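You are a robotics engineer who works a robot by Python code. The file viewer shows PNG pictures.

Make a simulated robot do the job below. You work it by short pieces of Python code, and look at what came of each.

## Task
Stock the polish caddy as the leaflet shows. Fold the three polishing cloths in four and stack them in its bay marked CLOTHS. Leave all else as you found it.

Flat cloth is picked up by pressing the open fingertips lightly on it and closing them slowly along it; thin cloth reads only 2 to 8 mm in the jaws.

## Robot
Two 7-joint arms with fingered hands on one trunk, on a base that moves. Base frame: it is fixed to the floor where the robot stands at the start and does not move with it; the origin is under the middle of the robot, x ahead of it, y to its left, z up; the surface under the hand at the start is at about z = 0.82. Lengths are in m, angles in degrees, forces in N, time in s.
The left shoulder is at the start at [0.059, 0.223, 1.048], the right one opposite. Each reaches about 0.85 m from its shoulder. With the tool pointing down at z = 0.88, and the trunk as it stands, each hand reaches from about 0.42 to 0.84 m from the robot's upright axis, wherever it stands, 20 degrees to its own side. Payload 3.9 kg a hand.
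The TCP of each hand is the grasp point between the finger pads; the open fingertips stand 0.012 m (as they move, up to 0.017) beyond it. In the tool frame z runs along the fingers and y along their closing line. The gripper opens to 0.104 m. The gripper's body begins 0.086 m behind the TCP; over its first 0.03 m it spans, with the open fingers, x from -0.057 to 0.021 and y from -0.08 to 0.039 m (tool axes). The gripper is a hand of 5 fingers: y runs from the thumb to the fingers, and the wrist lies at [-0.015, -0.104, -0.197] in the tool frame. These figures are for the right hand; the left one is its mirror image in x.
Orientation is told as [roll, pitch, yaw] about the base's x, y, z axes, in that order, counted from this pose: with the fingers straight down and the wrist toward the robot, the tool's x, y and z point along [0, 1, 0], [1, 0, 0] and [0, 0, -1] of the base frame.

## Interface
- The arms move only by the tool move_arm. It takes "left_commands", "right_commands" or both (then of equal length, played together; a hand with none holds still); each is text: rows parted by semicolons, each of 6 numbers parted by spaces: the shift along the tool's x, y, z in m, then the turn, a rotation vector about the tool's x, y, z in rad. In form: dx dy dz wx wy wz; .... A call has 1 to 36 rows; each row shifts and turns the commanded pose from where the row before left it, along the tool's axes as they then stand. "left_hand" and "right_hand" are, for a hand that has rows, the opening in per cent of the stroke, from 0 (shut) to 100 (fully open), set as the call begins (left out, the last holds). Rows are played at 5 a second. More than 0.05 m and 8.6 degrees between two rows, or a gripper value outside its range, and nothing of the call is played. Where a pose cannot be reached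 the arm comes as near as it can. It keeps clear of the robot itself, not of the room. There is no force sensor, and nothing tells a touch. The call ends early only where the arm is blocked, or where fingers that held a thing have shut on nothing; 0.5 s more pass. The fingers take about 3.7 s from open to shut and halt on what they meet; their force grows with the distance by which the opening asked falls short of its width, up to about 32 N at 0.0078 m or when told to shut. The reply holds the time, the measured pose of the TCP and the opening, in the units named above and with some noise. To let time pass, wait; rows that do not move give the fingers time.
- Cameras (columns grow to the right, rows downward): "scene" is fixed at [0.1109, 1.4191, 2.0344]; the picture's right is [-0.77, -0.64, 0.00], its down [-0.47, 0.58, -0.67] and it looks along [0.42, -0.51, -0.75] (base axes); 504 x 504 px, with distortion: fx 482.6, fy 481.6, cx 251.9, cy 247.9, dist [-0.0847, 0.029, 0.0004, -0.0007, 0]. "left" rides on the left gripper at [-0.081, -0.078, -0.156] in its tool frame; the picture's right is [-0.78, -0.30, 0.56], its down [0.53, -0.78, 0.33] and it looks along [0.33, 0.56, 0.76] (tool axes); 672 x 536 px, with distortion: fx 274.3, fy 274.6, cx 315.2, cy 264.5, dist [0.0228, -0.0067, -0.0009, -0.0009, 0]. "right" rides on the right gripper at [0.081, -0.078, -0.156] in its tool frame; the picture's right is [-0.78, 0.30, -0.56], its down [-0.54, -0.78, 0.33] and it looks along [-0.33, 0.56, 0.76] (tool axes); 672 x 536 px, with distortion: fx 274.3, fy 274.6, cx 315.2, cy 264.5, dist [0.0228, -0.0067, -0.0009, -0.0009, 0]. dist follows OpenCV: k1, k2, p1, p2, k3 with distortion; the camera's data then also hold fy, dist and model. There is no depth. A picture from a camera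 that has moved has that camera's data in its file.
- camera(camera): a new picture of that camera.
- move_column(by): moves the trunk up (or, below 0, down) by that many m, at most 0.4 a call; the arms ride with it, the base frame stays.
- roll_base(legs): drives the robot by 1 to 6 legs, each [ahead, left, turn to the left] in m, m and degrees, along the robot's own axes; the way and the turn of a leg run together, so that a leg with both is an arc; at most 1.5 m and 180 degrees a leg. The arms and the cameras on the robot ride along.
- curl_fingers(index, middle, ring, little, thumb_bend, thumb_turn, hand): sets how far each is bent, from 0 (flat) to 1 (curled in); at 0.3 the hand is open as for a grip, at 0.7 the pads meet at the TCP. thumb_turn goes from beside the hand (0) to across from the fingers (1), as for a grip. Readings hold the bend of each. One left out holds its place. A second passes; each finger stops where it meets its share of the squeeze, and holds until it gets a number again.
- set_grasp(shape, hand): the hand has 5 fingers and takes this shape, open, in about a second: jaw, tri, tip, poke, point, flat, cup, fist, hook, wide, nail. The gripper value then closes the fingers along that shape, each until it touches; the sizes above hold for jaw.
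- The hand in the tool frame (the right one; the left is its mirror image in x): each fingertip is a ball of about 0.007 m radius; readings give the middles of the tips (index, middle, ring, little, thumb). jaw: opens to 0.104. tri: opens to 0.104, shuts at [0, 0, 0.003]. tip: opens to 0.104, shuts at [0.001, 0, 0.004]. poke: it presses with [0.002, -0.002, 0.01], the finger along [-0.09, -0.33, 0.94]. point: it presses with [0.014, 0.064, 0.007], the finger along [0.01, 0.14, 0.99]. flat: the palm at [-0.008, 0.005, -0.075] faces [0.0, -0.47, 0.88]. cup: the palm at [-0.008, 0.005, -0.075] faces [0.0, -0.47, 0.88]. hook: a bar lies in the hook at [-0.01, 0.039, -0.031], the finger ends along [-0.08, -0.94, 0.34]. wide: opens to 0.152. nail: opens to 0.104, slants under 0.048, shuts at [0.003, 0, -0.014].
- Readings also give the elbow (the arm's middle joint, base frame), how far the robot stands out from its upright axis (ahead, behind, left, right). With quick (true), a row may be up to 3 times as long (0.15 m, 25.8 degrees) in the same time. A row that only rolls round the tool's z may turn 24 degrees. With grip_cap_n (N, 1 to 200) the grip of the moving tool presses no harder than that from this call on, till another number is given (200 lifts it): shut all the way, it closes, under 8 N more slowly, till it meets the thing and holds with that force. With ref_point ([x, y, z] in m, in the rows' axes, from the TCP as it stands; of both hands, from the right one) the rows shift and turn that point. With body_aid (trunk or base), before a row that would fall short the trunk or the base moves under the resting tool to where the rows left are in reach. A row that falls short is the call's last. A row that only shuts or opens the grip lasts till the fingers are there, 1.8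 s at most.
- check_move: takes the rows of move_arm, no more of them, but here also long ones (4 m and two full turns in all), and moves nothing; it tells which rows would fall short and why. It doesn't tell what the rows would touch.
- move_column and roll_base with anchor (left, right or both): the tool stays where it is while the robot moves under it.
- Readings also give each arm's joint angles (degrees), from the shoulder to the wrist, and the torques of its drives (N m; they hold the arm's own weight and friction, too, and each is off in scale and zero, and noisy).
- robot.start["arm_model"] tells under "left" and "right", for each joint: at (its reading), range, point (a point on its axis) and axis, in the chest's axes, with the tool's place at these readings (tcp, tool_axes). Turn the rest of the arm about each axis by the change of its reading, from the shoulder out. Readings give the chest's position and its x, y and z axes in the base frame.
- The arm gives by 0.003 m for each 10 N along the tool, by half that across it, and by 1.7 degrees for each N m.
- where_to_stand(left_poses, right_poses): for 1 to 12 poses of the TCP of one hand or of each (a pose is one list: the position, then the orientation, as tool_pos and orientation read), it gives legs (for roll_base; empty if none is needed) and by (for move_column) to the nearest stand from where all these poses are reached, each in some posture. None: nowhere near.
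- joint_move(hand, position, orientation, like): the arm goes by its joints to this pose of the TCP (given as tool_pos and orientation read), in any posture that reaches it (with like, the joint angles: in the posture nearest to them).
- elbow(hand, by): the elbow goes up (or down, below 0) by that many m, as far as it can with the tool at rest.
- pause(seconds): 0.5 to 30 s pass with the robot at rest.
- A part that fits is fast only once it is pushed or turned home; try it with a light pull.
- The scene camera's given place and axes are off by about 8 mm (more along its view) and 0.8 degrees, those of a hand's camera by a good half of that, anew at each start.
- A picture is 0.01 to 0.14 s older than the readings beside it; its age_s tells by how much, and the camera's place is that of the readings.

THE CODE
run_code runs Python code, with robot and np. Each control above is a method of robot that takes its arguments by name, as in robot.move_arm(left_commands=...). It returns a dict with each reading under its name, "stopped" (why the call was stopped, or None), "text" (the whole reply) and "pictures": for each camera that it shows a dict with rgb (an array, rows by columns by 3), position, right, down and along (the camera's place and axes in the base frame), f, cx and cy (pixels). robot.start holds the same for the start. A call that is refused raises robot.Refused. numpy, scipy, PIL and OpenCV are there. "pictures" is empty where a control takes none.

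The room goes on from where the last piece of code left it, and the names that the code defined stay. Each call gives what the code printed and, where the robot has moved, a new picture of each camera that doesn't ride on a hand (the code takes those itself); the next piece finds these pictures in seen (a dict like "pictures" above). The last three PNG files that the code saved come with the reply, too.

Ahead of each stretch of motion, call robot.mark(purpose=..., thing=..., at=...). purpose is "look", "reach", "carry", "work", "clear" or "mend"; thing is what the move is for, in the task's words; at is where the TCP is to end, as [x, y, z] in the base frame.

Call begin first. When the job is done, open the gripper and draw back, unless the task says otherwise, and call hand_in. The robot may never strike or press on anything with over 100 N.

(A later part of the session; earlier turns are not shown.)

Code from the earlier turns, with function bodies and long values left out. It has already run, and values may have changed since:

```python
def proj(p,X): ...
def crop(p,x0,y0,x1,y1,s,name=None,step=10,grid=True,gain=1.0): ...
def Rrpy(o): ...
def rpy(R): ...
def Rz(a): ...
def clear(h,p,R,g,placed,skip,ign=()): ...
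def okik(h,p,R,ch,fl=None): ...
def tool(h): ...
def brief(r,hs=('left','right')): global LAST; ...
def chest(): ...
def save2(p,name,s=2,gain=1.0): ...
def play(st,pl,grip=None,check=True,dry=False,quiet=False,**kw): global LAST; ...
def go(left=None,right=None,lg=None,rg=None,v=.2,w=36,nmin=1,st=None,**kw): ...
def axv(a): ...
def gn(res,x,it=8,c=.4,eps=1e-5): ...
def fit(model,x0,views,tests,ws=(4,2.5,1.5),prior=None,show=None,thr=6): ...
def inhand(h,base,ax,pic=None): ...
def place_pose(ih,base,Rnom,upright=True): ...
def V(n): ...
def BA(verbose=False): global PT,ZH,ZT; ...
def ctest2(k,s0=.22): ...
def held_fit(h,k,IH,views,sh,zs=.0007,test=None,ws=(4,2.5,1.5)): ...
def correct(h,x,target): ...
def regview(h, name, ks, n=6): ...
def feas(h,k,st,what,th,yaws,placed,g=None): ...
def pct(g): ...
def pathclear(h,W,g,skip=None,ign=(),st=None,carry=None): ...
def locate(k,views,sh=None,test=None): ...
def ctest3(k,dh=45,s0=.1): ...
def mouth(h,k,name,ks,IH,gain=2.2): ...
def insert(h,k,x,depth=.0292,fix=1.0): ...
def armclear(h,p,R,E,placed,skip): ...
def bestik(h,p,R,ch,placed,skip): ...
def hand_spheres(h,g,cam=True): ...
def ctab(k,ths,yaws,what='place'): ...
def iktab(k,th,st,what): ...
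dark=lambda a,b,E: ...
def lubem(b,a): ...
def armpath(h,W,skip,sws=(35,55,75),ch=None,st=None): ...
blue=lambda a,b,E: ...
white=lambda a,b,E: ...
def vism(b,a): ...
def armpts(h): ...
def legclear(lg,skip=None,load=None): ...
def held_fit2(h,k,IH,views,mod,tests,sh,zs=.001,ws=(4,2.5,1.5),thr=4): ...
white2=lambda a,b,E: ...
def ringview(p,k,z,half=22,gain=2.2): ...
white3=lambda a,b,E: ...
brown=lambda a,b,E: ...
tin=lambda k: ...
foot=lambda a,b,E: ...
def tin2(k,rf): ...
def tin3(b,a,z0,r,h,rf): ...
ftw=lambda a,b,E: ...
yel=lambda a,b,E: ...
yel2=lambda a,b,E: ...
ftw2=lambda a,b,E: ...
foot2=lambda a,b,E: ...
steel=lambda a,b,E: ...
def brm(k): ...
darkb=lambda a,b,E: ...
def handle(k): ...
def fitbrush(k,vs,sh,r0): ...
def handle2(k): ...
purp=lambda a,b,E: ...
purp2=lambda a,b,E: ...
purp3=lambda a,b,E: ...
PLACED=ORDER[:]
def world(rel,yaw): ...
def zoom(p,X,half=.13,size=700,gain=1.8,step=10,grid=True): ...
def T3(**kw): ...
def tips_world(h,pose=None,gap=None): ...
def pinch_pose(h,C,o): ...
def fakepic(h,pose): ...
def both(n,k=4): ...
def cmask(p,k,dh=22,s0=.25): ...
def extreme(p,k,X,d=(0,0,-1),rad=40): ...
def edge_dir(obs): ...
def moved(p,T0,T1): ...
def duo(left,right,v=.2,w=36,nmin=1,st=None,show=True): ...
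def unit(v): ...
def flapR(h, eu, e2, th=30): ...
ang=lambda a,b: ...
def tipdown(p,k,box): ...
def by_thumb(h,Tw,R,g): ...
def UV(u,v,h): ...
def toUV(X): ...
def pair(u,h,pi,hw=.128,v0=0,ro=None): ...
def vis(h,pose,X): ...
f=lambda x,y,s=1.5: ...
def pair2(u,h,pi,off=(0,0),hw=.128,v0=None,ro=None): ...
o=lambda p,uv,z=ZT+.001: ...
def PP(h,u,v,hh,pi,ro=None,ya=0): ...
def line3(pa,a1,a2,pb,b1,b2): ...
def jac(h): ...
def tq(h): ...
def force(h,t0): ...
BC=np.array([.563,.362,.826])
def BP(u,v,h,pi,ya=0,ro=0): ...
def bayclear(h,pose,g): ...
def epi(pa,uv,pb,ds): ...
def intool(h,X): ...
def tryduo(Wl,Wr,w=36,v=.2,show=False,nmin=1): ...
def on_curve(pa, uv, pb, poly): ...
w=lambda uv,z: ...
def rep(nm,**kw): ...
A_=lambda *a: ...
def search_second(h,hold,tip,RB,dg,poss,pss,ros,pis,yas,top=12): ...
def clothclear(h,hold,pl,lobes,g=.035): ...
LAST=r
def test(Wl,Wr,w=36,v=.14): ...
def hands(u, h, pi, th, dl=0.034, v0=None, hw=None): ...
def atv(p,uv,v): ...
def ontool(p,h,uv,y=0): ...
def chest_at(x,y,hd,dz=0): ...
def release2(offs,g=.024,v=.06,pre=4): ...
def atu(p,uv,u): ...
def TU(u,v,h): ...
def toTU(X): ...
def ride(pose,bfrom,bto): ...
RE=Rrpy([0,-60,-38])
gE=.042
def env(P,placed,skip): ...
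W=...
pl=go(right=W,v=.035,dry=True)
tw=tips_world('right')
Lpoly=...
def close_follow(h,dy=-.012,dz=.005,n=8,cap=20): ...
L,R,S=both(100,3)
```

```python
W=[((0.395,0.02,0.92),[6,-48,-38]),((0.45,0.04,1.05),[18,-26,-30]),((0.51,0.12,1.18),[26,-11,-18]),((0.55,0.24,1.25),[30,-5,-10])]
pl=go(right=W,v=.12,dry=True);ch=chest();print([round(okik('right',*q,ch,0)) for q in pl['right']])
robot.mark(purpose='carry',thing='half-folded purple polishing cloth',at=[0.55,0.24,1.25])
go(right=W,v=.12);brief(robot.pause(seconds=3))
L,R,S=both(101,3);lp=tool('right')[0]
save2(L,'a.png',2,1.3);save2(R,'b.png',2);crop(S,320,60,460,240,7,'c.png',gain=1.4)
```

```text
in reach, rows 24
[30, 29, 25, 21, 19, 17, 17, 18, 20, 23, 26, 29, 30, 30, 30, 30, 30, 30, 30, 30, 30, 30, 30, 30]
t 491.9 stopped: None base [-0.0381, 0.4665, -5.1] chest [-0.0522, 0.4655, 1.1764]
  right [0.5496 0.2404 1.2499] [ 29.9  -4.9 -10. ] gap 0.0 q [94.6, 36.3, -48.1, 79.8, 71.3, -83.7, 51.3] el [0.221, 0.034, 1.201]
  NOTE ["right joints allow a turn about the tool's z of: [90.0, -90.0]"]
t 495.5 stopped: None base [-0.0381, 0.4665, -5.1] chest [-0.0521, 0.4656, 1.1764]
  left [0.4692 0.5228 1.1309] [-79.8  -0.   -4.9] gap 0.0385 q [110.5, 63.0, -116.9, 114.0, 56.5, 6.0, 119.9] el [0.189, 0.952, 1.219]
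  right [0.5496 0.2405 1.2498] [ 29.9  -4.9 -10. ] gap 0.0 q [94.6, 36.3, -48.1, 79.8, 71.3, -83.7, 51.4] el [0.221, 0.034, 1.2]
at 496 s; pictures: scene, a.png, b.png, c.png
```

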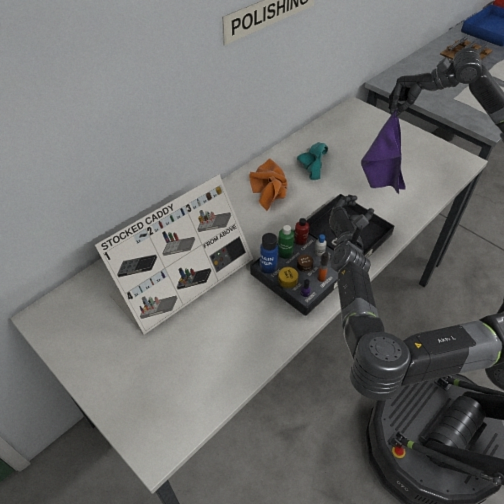

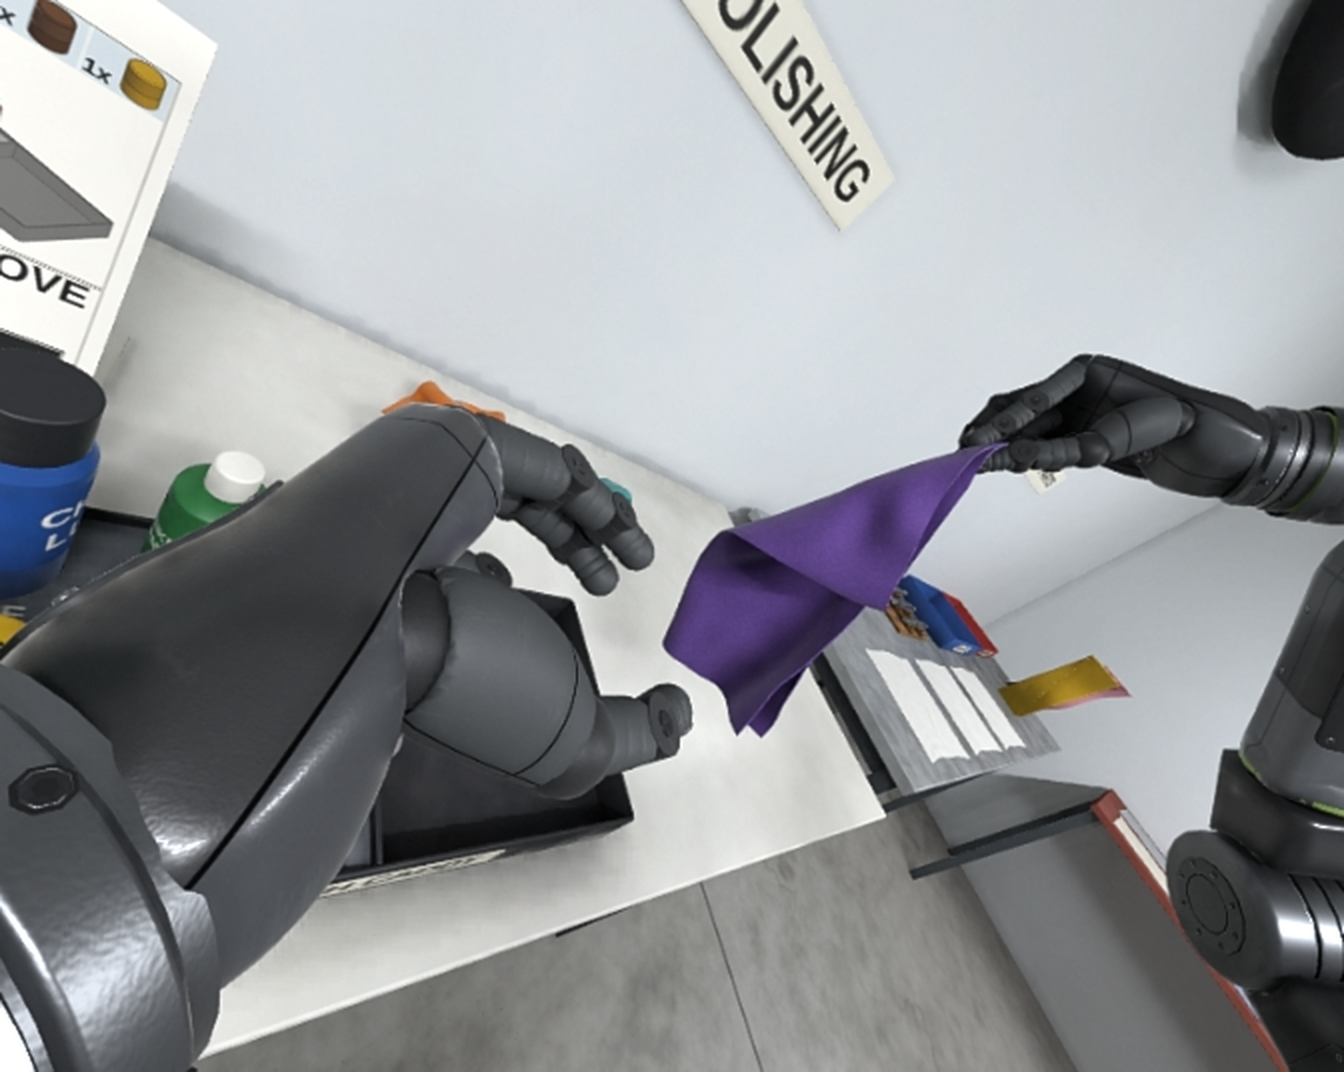

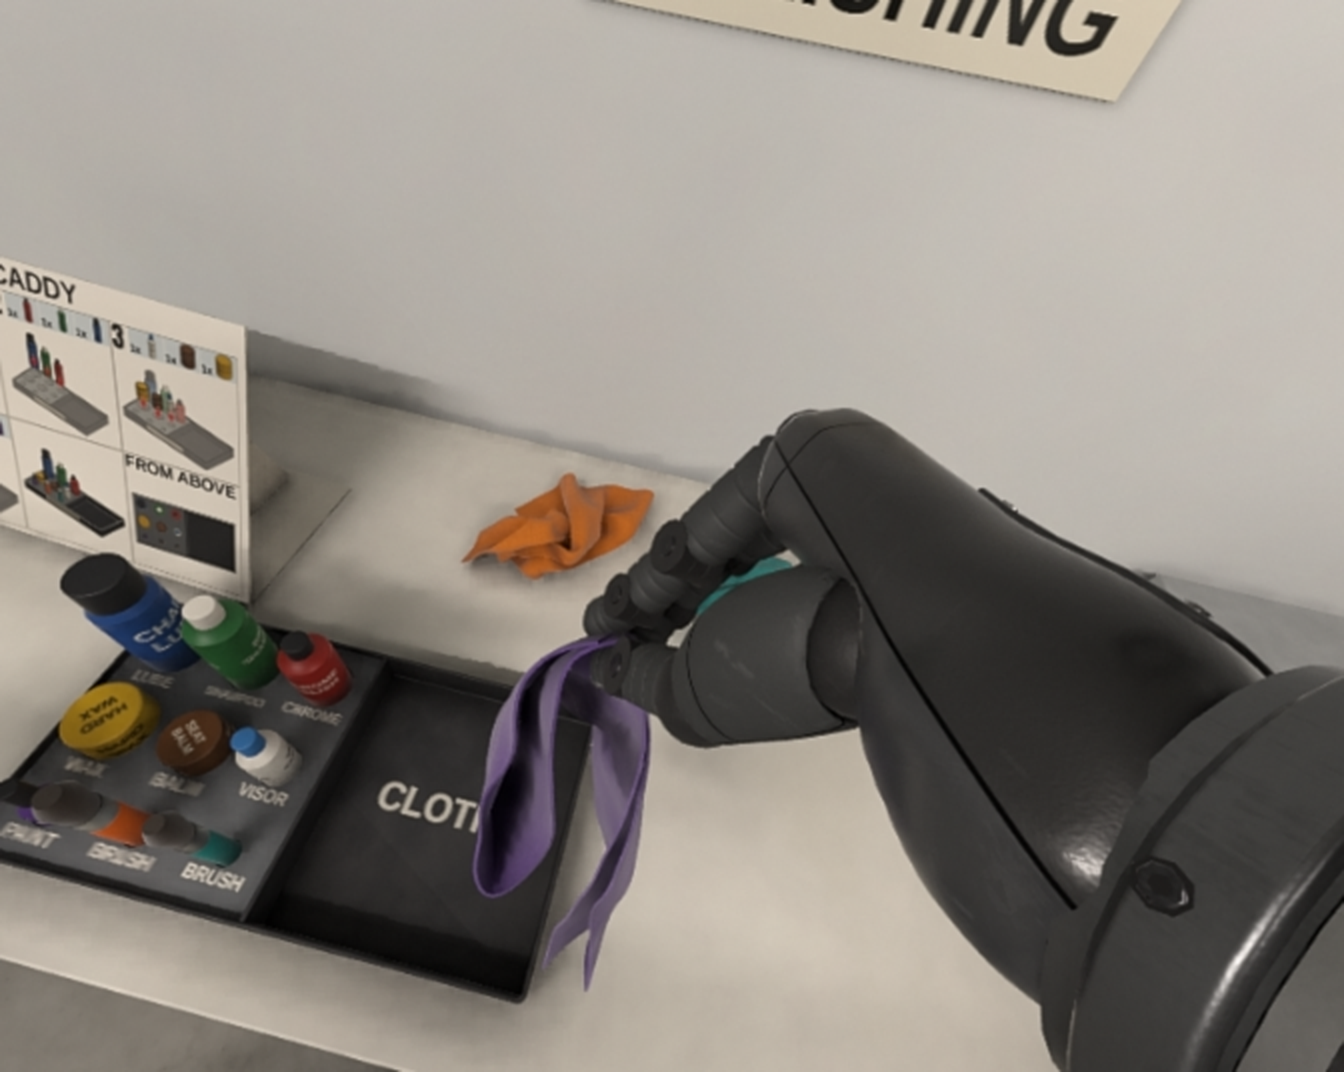

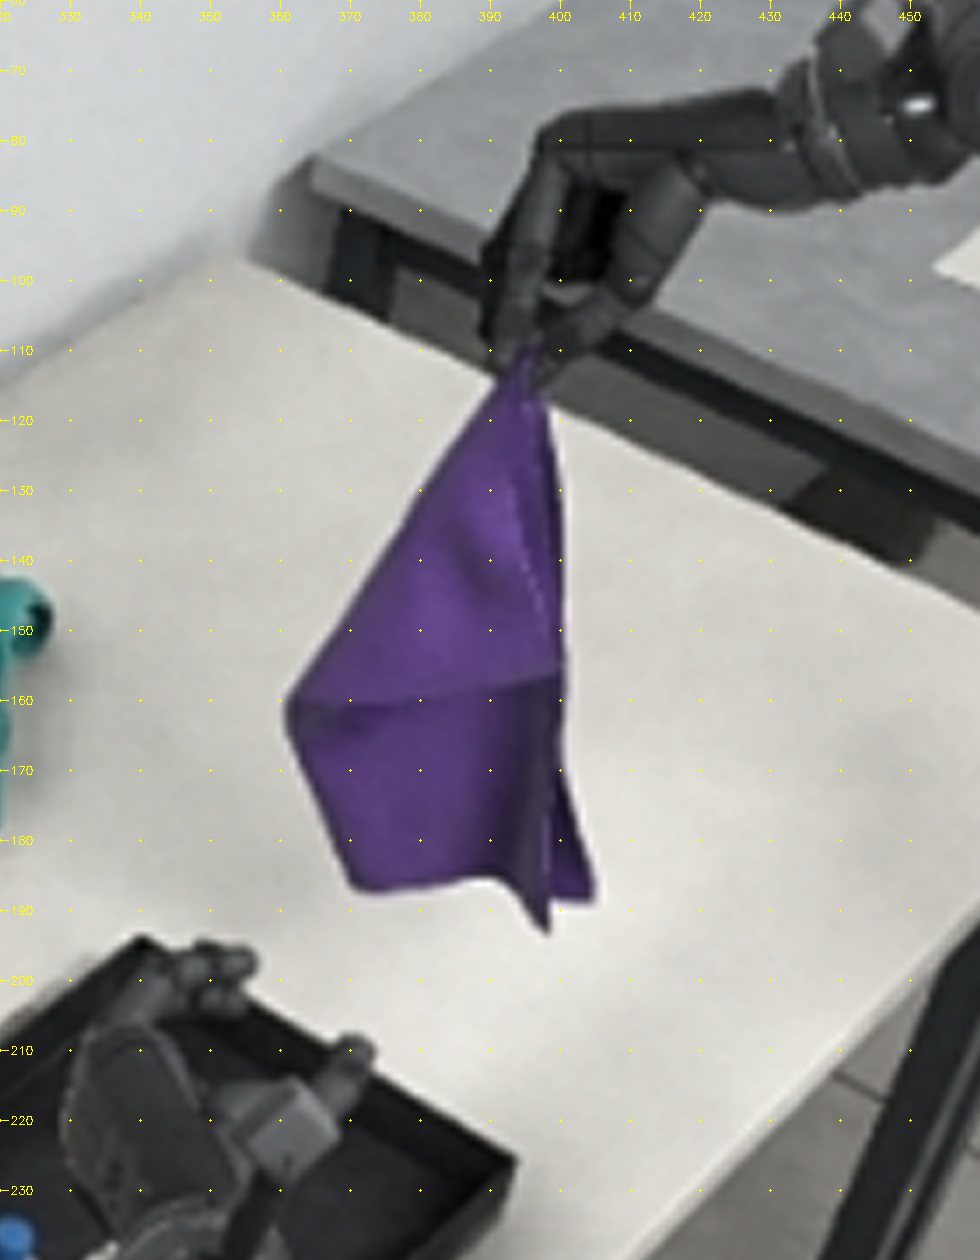

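```python
crop(L,320,205,520,380,7,'a.png',gain=1.7);crop(R,220,305,345,500,7,'b.png',gain=1.3)
K=rep('K',L101=(441.5,305),R101=(247,447),S101=(400,156))
lobe=rep('lobe',L101=(361,267),S101=(361,161))
c1=rep('cb',L101=(333,323),S101=(371,187));c2=rep('o1',L101=(369,368),S101=(398,193),R101=(272,485));c3=rep('o2',L101=(382,368),S101=(405,188.5),R101=(293,495))
print(unit(lobe-K),unit(lp-K))
```

```text
K [0.4818 0.2736 1.1445] err 1.7 rel [-0.068  0.033 -0.105] d 0.13
lobe [0.5908 0.2935 1.08  ] err 0.2 rel [ 0.041  0.053 -0.17 ] d 0.183
cb [0.5614 0.2381 0.9516] err 0.2 rel [ 0.012 -0.002 -0.298] d 0.298
o1 [0.4615 0.2487 0.9887] err 1.5 rel [-0.088  0.008 -0.261] d 0.276
o2 [0.4544 0.2223 0.9954] err 0.1 rel [-0.095 -0.018 -0.254] d 0.272
[ 0.8503  0.155  -0.503 ] [ 0.5238 -0.2559  0.8125]
at 496 s; pictures: a.png, b.png
```

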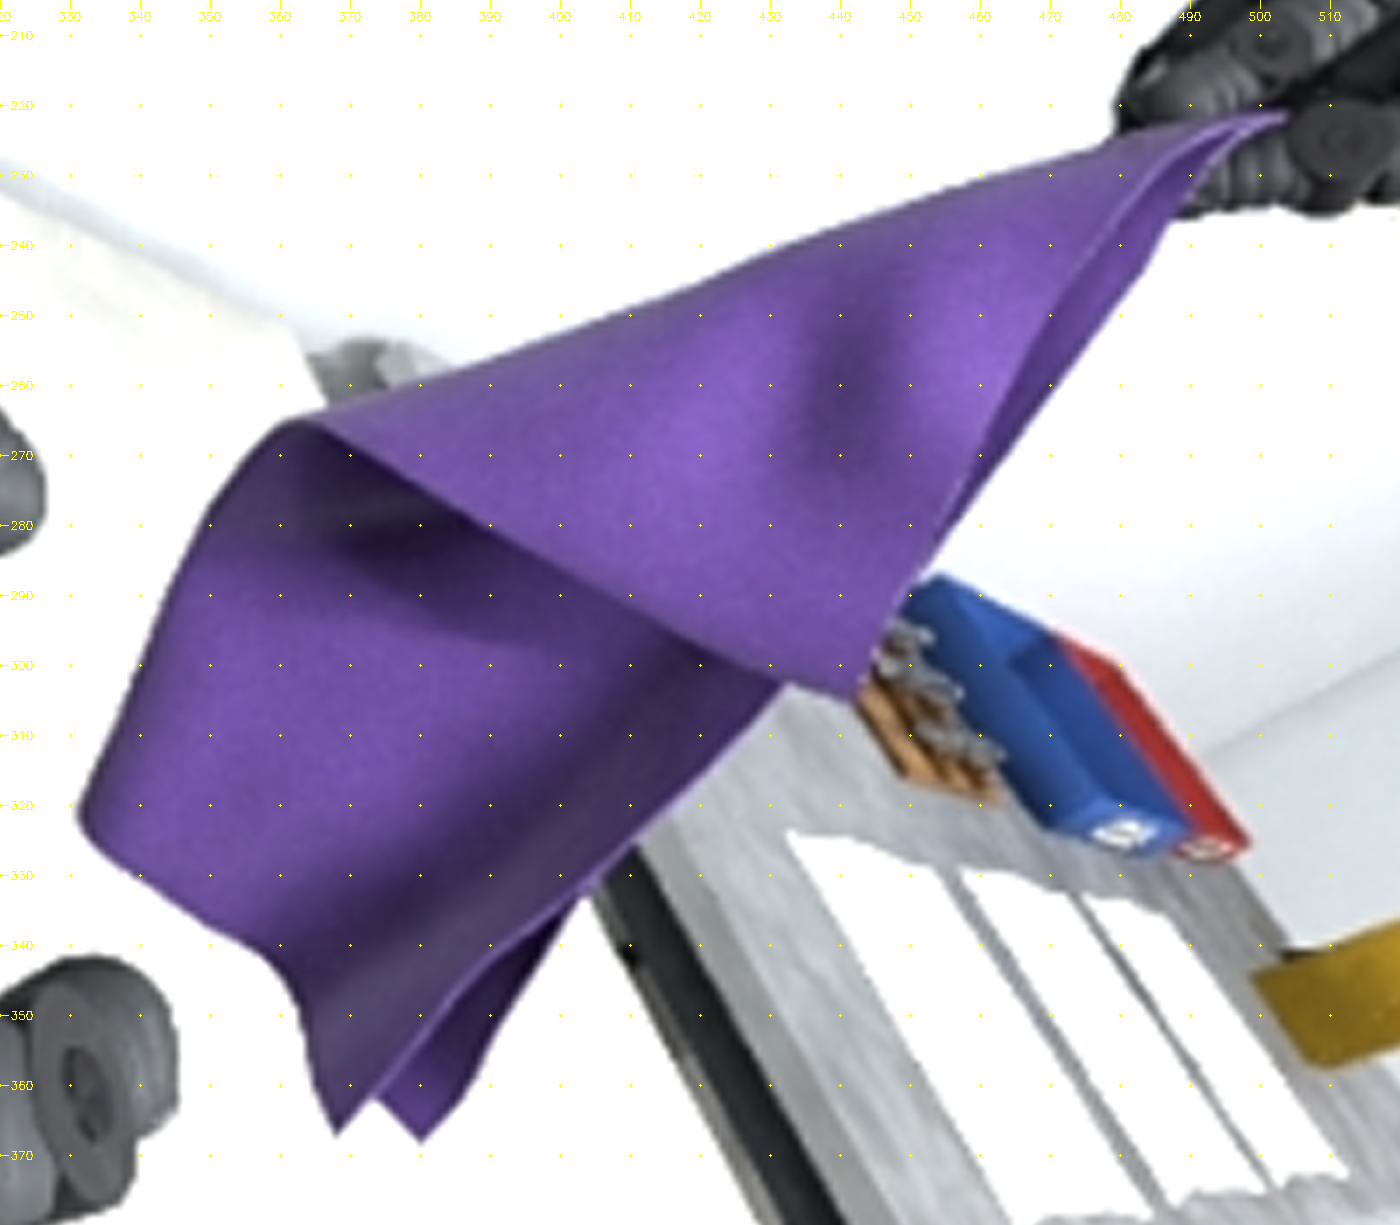

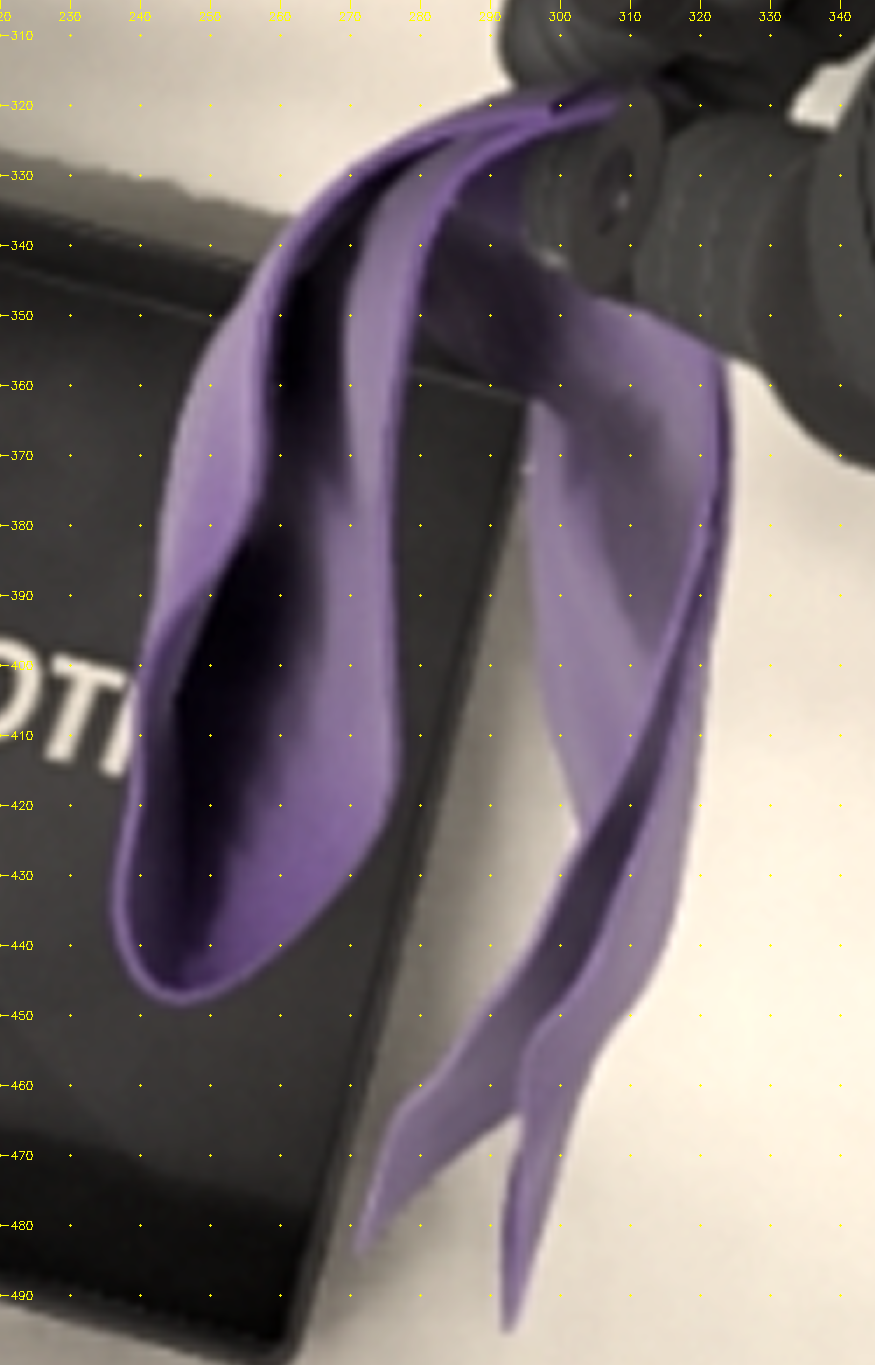

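```python
e2=unit(lobe-K);eu=unit([.5,-.12,.86]);RB,dg=flapR('left',eu,e2,12);print(rpy(RB),dg,ang(eu,e2))
search_second('left','right',K,RB,dg,[(.55,.24,1.25),(.58,.28,1.25),(.60,.33,1.25),(.56,.33,1.25),(.6,.28,1.22)],[-25,-35,-45,-55],[-50,-60,-70],[-10,0,10],[35,45,55,65,75],top=16)
```

```text
[-71.9954 -10.3247  94.2438] [0.9667 0.0252 0.2546] 91.48930291235554
(30, 30, 13, (0.55, 0.24, 1.25), -55, -70, -10, 35, 4, 4)
(30, 22, 22, (0.58, 0.28, 1.25), -45, -70, -10, 45, 4, 4)
(30, 30, 14, (0.58, 0.28, 1.25), -55, -70, -10, 35, 4, 4)
(30, 27, 21, (0.6, 0.33, 1.25), -45, -70, -10, 45, 4, 4)
(30, 30, 14, (0.6, 0.33, 1.25), -55, -70, -10, 35, 4, 4)
(30, 24, 16, (0.56, 0.33, 1.25), -45, -70, -10, 45, 4, 4)
(30, 28, 25, (0.6, 0.28, 1.22), -45, -70, -10, 45, 4, 4)
(30, 30, 17, (0.6, 0.28, 1.22), -55, -70, -10, 35, 4, 4)
(28, 24, 14, (0.58, 0.28, 1.25), -55, -70, -10, 45, 6, 6)
(28, 28, 14, (0.6, 0.33, 1.25), -55, -70, -10, 45, 6, 6)
(28, 28, 17, (0.6, 0.28, 1.22), -55, -70, -10, 45, 6, 6)
(27, 27, 13, (0.55, 0.24, 1.25), -55, -60, -10, 35, 4, 12)
(27, 29, 14, (0.58, 0.28, 1.25), -55, -60, -10, 35, 4, 12)
(27, 19, 29, (0.6, 0.33, 1.25), -35, -70, -10, 55, 4, 4)
(27, 24, 21, (0.6, 0.33, 1.25), -45, -60, -10, 45, 4, 12)
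(27, 30, 14, (0.6, 0.33, 1.25), -55, -60, -10, 35, 4, 12)
at 496 s; pictures: none, as the robot has not moved
```

```python
hp,hR=tool('right');pos=np.array([.60,.30,1.245]);Q=Rz(-42)
Kp=K+.022*e2+.014*eu;Bn=pos+Q@(Kp-hp);Rl=Rrpy([-68,-9,51]);print(Bn,ang(Rl[:,1],(Q@RB)[:,1]),ang(Rl[:,2],(Q@RB)[:,2]))
SOl=(Bn-.07*Rl[:,2],Rl);print(SOl[0],vis('left',SOl,pos+Q@(K-hp)))
Wl=[((0.49,0.47,1.15),[-62,-5,18]),SOl];Wr=[(pos,Q@hR)]
x=tryduo(Wl,Wr,w=30,v=.12,show=True)
clothclear('left','right',x[1],[K,lobe,c1,c2,c3],g=.046)
print([round(clear('left',*q,.046,PLACED,None)[0],3) for q in x[1]['left']])
# round trip
def BH(h,u,v,hh,pi,ro,ya=0): return pinch_pose(h,BC+Rz(-5)@np.array([u,v,hh]),[ro,pi,-5+ya])
EL=BH('left',-.08,.058,.33,-5,-12);ER=BH('right',-.08,-.058,.33,-5,52)
y=tryduo(Wl+[(Bn,Rl),((.54,.39,1.16),[-40,-7,25]),EL],[Wr[0],Wr[0],Wr[0],((.54,.30,1.2),[42,-5,-28]),ER],w=40,v=.3,show=True)
```

```text
[0.592  0.3542 1.1406] 1.8050630871851479 4.1126627510463845
[0.539  0.3918 1.1665] ([336, 331], 'hand')
dist [312, 301, 287, 272, 257, 242, 226, 210, 193, 175, 157, 143, 135]
clear 62 rows 13
{'left': [29, 27, 24, 22, 21, 21, 20, 21, 23, 26, 23, 20, 18], 'right': [30, 30, 30, 30, 30, 30, 30, 30, 30, 30, 29, 27, 26]}
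ok rows 13 dist 0.135 0.312
cloth [228, 215, 198, 181, 163, 144, 124, 104, 85, 68, 54, 47, 44]
[np.float64(0.121), np.float64(0.126), np.float64(0.131), np.float64(0.137), np.float64(0.143), np.float64(0.149), np.float64(0.152), np.float64(0.155), np.float64(0.159), np.float64(0.163), np.float64(0.169), np.float64(0.175), np.float64(0.178)]
dist [307, 289, 266, 244, 222, 200, 178, 154, 126, 114, 107, 99, 95, 97, 101, 105, 109, 113, 117, 119]
clear 29 rows 20
{'left': [29, 25, 22, 21, 20, 21, 25, 23, 19, 26, 27, 30, 30, 30, 30, 30, 30, 30, 30, 30], 'right': [30, 30, 30, 30, 30, 30, 30, 29, 26, 30, 30, 30, 30, 30, 30, 30, 30, 30, 30, 30]}
ok rows 20 dist 0.095 0.307
at 496 s; pictures: scene
```

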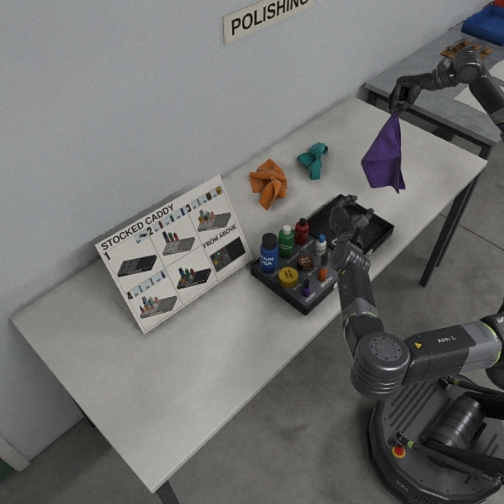

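```python
robot.mark(purpose='reach',thing='crease corner of the half-folded purple cloth',at=Bn.round(3).tolist())
play(*x,{'left':pct(.046)});brief(robot.pause(seconds=2.5))
L,R,S=both(102,3);lp=tool('right')[0]
save2(L,'a.png',2,1.3);save2(R,'b.png',2);crop(S,300,60,440,240,7,'c.png',gain=1.4)
```

```text
t 499.5 stopped: None base [-0.0381, 0.4665, -5.1] chest [-0.0519, 0.4648, 1.1788]
  left [0.5384 0.3923 1.1676] [-67.9  -9.   50.9] gap 0.0442 q [92.0, 15.5, -83.7, 106.5, 12.5, -99.1, 154.9] el [0.331, 0.723, 1.18]
  right [0.5994 0.2988 1.2453] [ 30.1  -4.7 -51.9] gap 0.0 q [101.2, 17.6, -61.3, 74.1, 41.5, -99.6, 95.9] el [0.269, 0.13, 1.238]
  NOTE ["left joints allow a turn about the tool's z of: [180.0, -50.0]", "right joints allow a turn about the tool's z of: [50.0, -150.0]"]
t 502.7 stopped: None base [-0.0381, 0.4665, -5.1] chest [-0.0519, 0.4647, 1.1788]
  left [0.5384 0.3923 1.1675] [-67.9  -9.   50.9] gap 0.0442 q [92.0, 15.5, -83.7, 106.5, 12.5, -99.1, 154.9] el [0.331, 0.723, 1.18]
  right [0.5994 0.2988 1.2453] [ 30.1  -4.7 -51.9] gap 0.0 q [101.2, 17.7, -61.3, 74.1, 41.5, -99.6, 95.8] el [0.269, 0.13, 1.238]
at 503 s; pictures: scene, a.png, b.png, c.png
```

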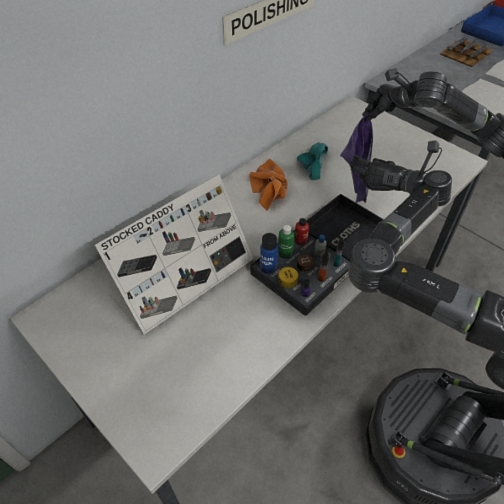

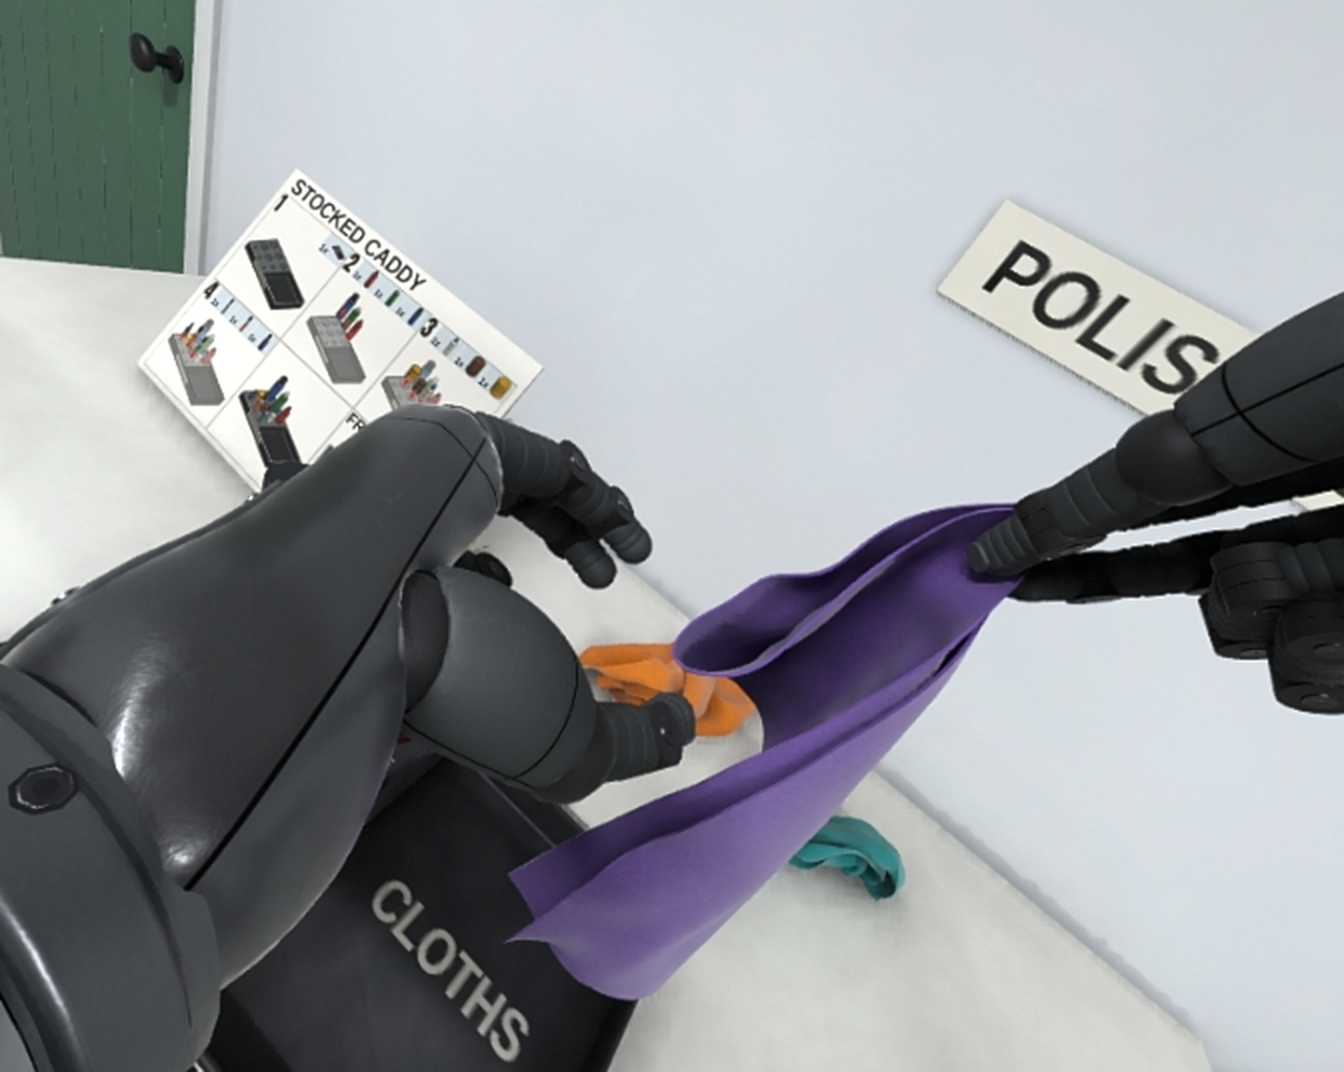

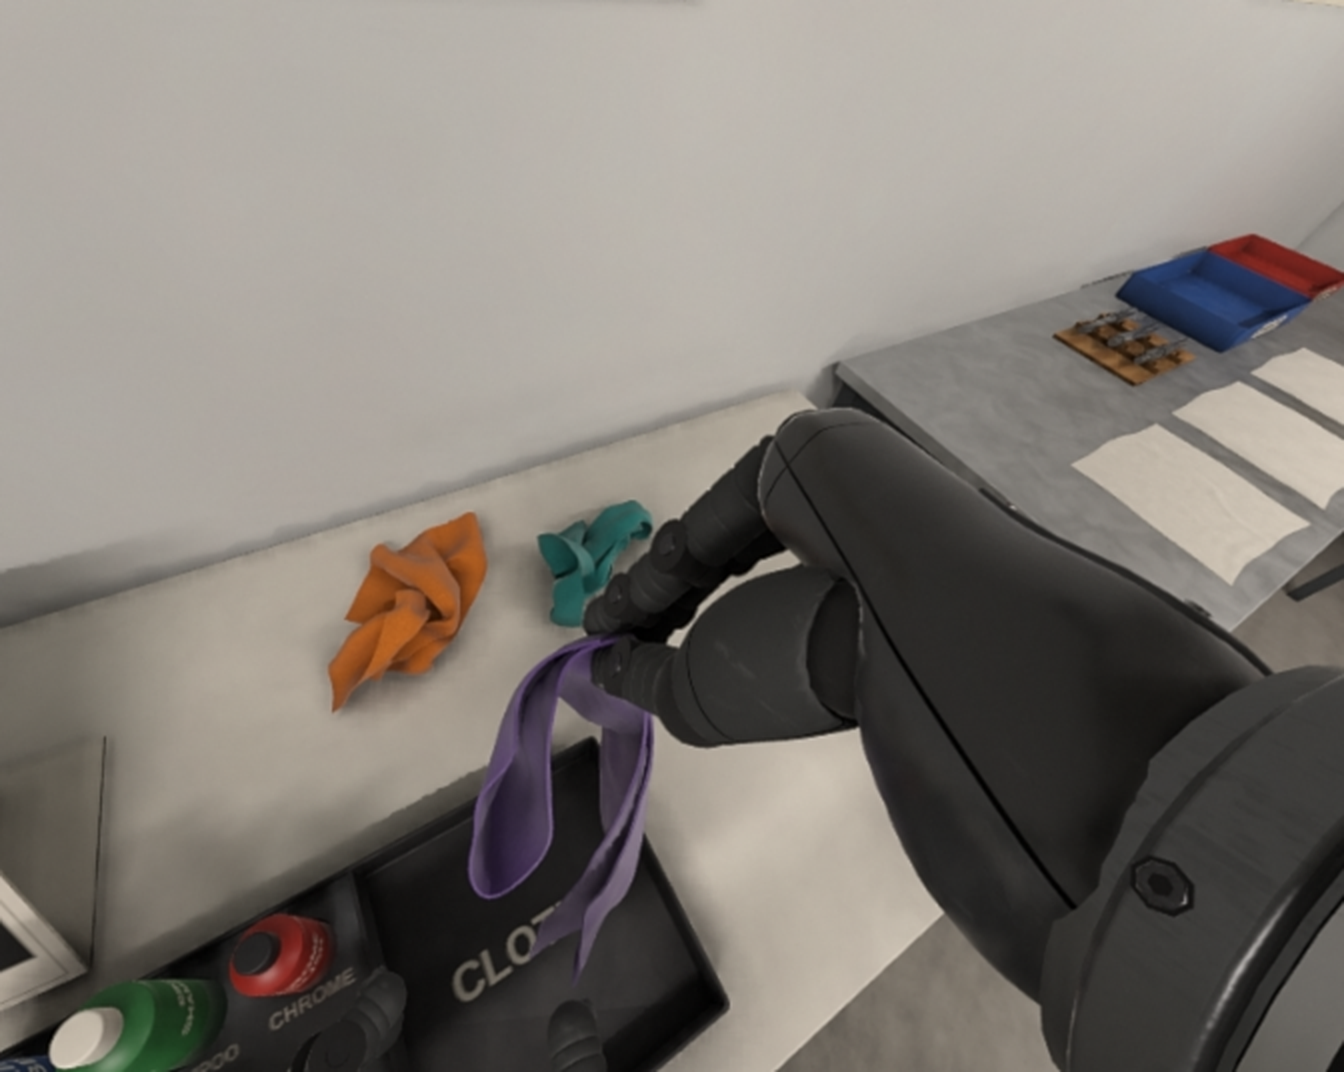

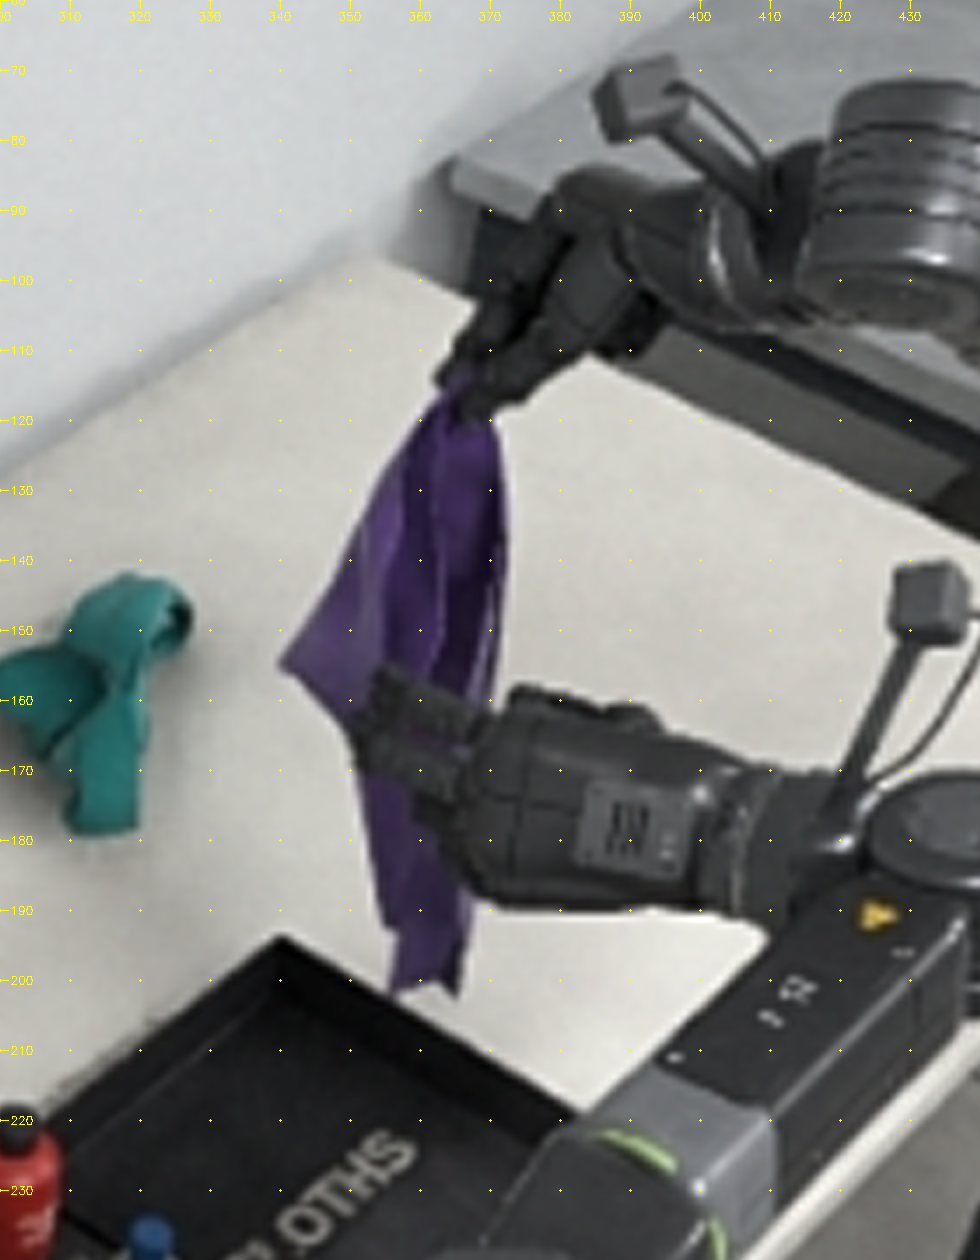

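```python
crop(L,320,235,530,360,8,'a.png',gain=1.8);crop(R,220,305,345,465,8,'b.png',gain=1.3)
Ro=[(305,319),(285,322),(270,329),(260,340),(256.5,355),(256.5,372),(251,385),(241,397),(237.5,410),(235.5,430),(238,443),(245,447.5)]
Ri=[(245,447.5),(255,444),(265,435),(273,424),(276,412),(275,395),(274.5,375),(277,350),(283,334),(293,326),(307,321)]
Po=[];Pi=[]
for uv in[(500,253),(470,254),(445,262),(425,278),(405,287),(383,289),(365,300),(350,309),(340,318),(336.5,326)]:
    X,e=on_curve(L,uv,R,Ro);Po.append(X);print('o',uv,intool('left',X).round(3),round(e,1))
for uv in[(500,256),(470,263),(445,278),(420,299),(400,315),(385,329),(370,336),(355,337),(343,334)]:
    X,e=on_curve(L,uv,R,Ri);Pi.append(X);print('i',uv,intool('left',X).round(3),round(e,1))
C=np.array(Po+Pi[::-1]);s=np.r_[0,np.cumsum(np.linalg.norm(np.diff(C,axis=0),axis=1))];print(s.round(3),intool('left',lp))
```

```text
o (500, 253) [-0.118 -0.006  0.055] 0.3
o (470, 254) [-0.104  0.005  0.058] 0.1
o (445, 262) [-0.087  0.008  0.056] 0.2
o (425, 278) [-0.069  0.006  0.059] 0.1
o (405, 287) [-0.053  0.006  0.056] 0.1
o (383, 289) [-0.039  0.012  0.049] 0.2
o (365, 300) [-0.022  0.011  0.048] 0.0
o (350, 309) [-0.011  0.006  0.038] 0.1
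o (340, 318) [0.002 0.006 0.044] 1.3
o (336.5, 326) [0.015 0.009 0.061] 0.0
i (500, 256) [-0.116 -0.009  0.053] 0.1
i (470, 263) [-0.099 -0.004  0.051] 0.1
i (445, 278) [-0.081 -0.006  0.047] 0.1
i (420, 299) [-0.059 -0.01   0.047] 0.1
i (400, 315) [-0.042 -0.015  0.043] 0.2
i (385, 329) [-0.026 -0.016  0.049] 0.2
i (370, 336) [-0.013 -0.016  0.049] 0.1
i (355, 337) [-0.003 -0.012  0.047] 0.2
i (343, 334) [ 0.005 -0.006  0.045] 0.1
[0.    0.018 0.035 0.053 0.069 0.086 0.102 0.118 0.132 0.154 0.178 0.188 0.2   0.213 0.23  0.248 0.27  0.289 0.306] [-0.1161 -0.0215  0.0676]
at 503 s; pictures: a.png, b.png
```

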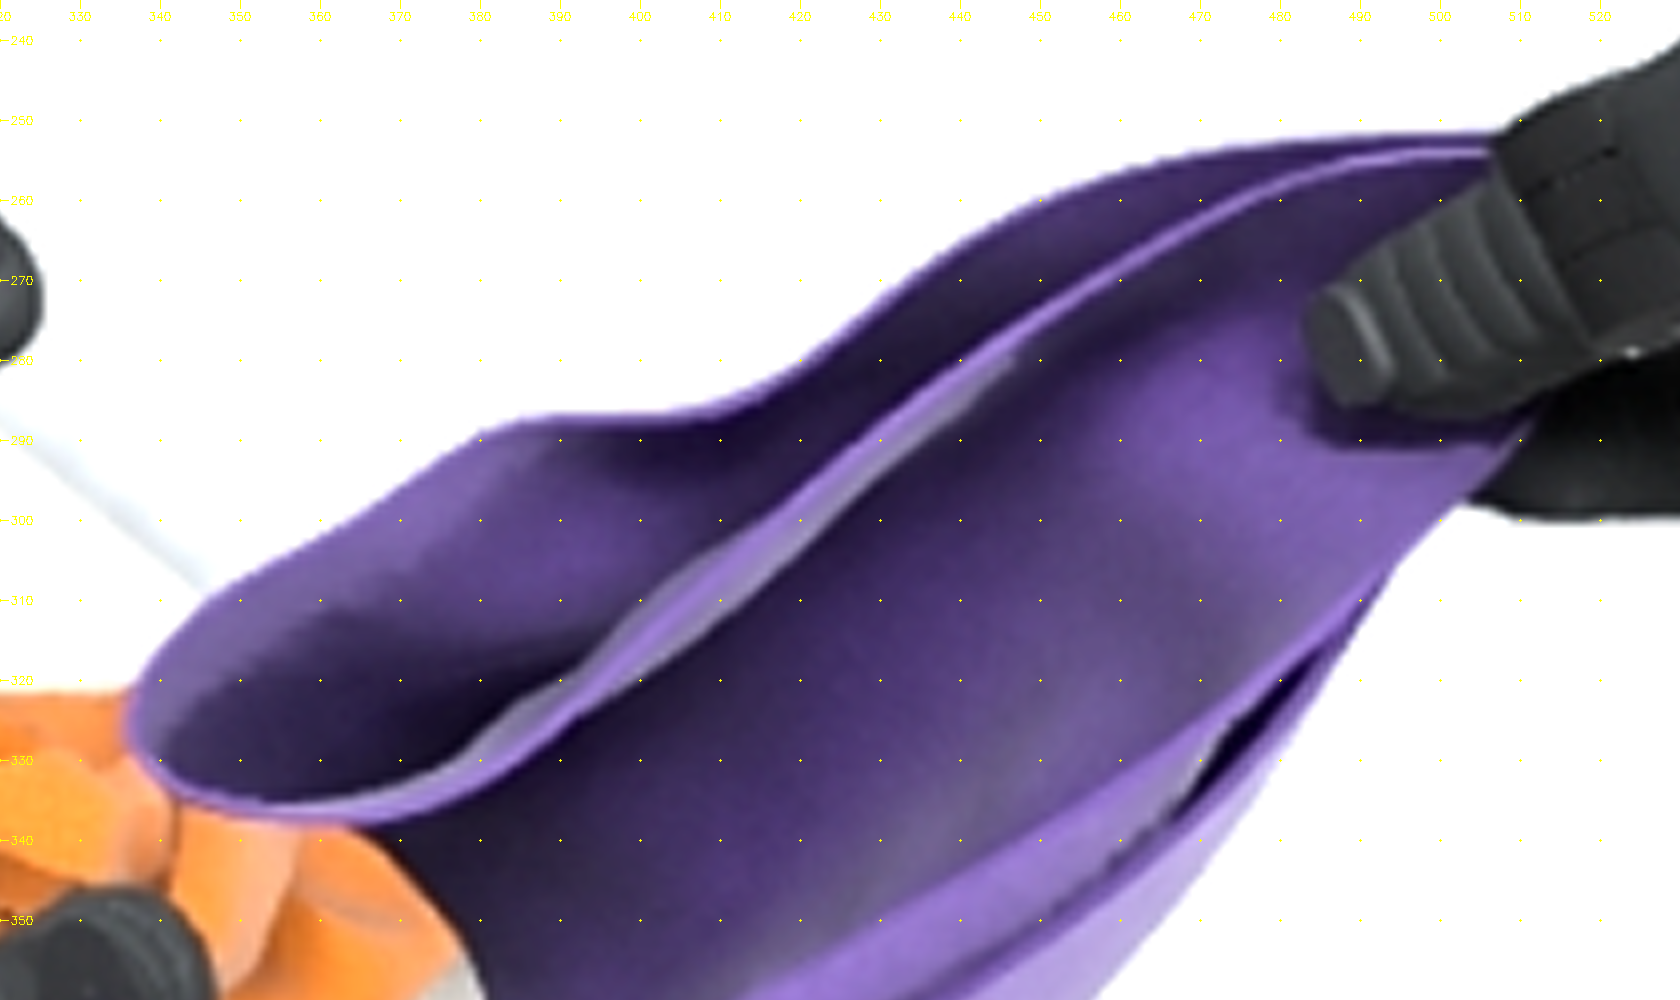

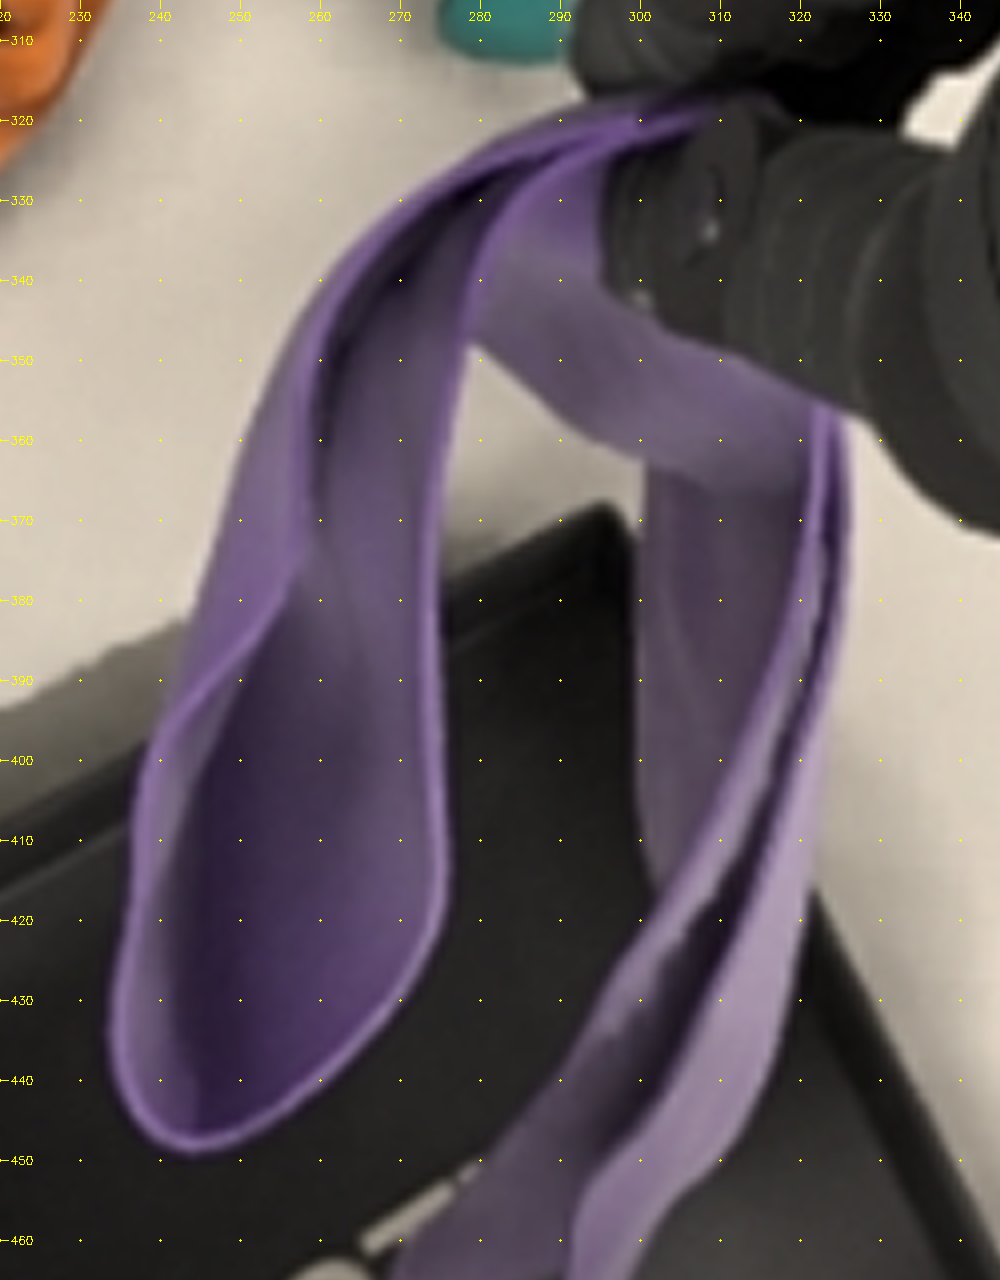

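```python
p0,R0=tool('left');W=[(p0+R0@np.array([-.007,-.002,.061]),R0)]
x=tryduo(W,[tool('right')],v=.06,show=True)
robot.mark(purpose='reach',thing='crease corner of the half-folded purple cloth',at=W[0][0].round(3).tolist())
go(left=W,v=.06)
L,R,S=both(103,2)
crop(L,240,200,530,420,6,'a.png',gain=1.7);crop(R,170,305,345,520,6,'b.png',gain=1.3)
```

```text
dist [133, 128, 123, 118, 114, 112, 111]
clear 40 rows 7
{'left': [18, 19, 21, 22, 24, 24, 24], 'right': [26, 26, 26, 26, 26, 26, 26]}
ok rows 7 dist 0.111 0.133
t 504.9 stopped: None base [-0.0381, 0.4665, -5.1] chest [-0.0517, 0.4645, 1.1787]
  left [0.5847 0.3554 1.1512] [-67.9  -9.   50.9] gap 0.0442 q [91.4, 9.0, -86.0, 91.8, 11.0, -90.5, 155.3] el [0.333, 0.686, 1.175]
  NOTE ["left joints allow a turn about the tool's z of: [170.0, -90.0]"]
at 506 s; pictures: scene, a.png, b.png
```

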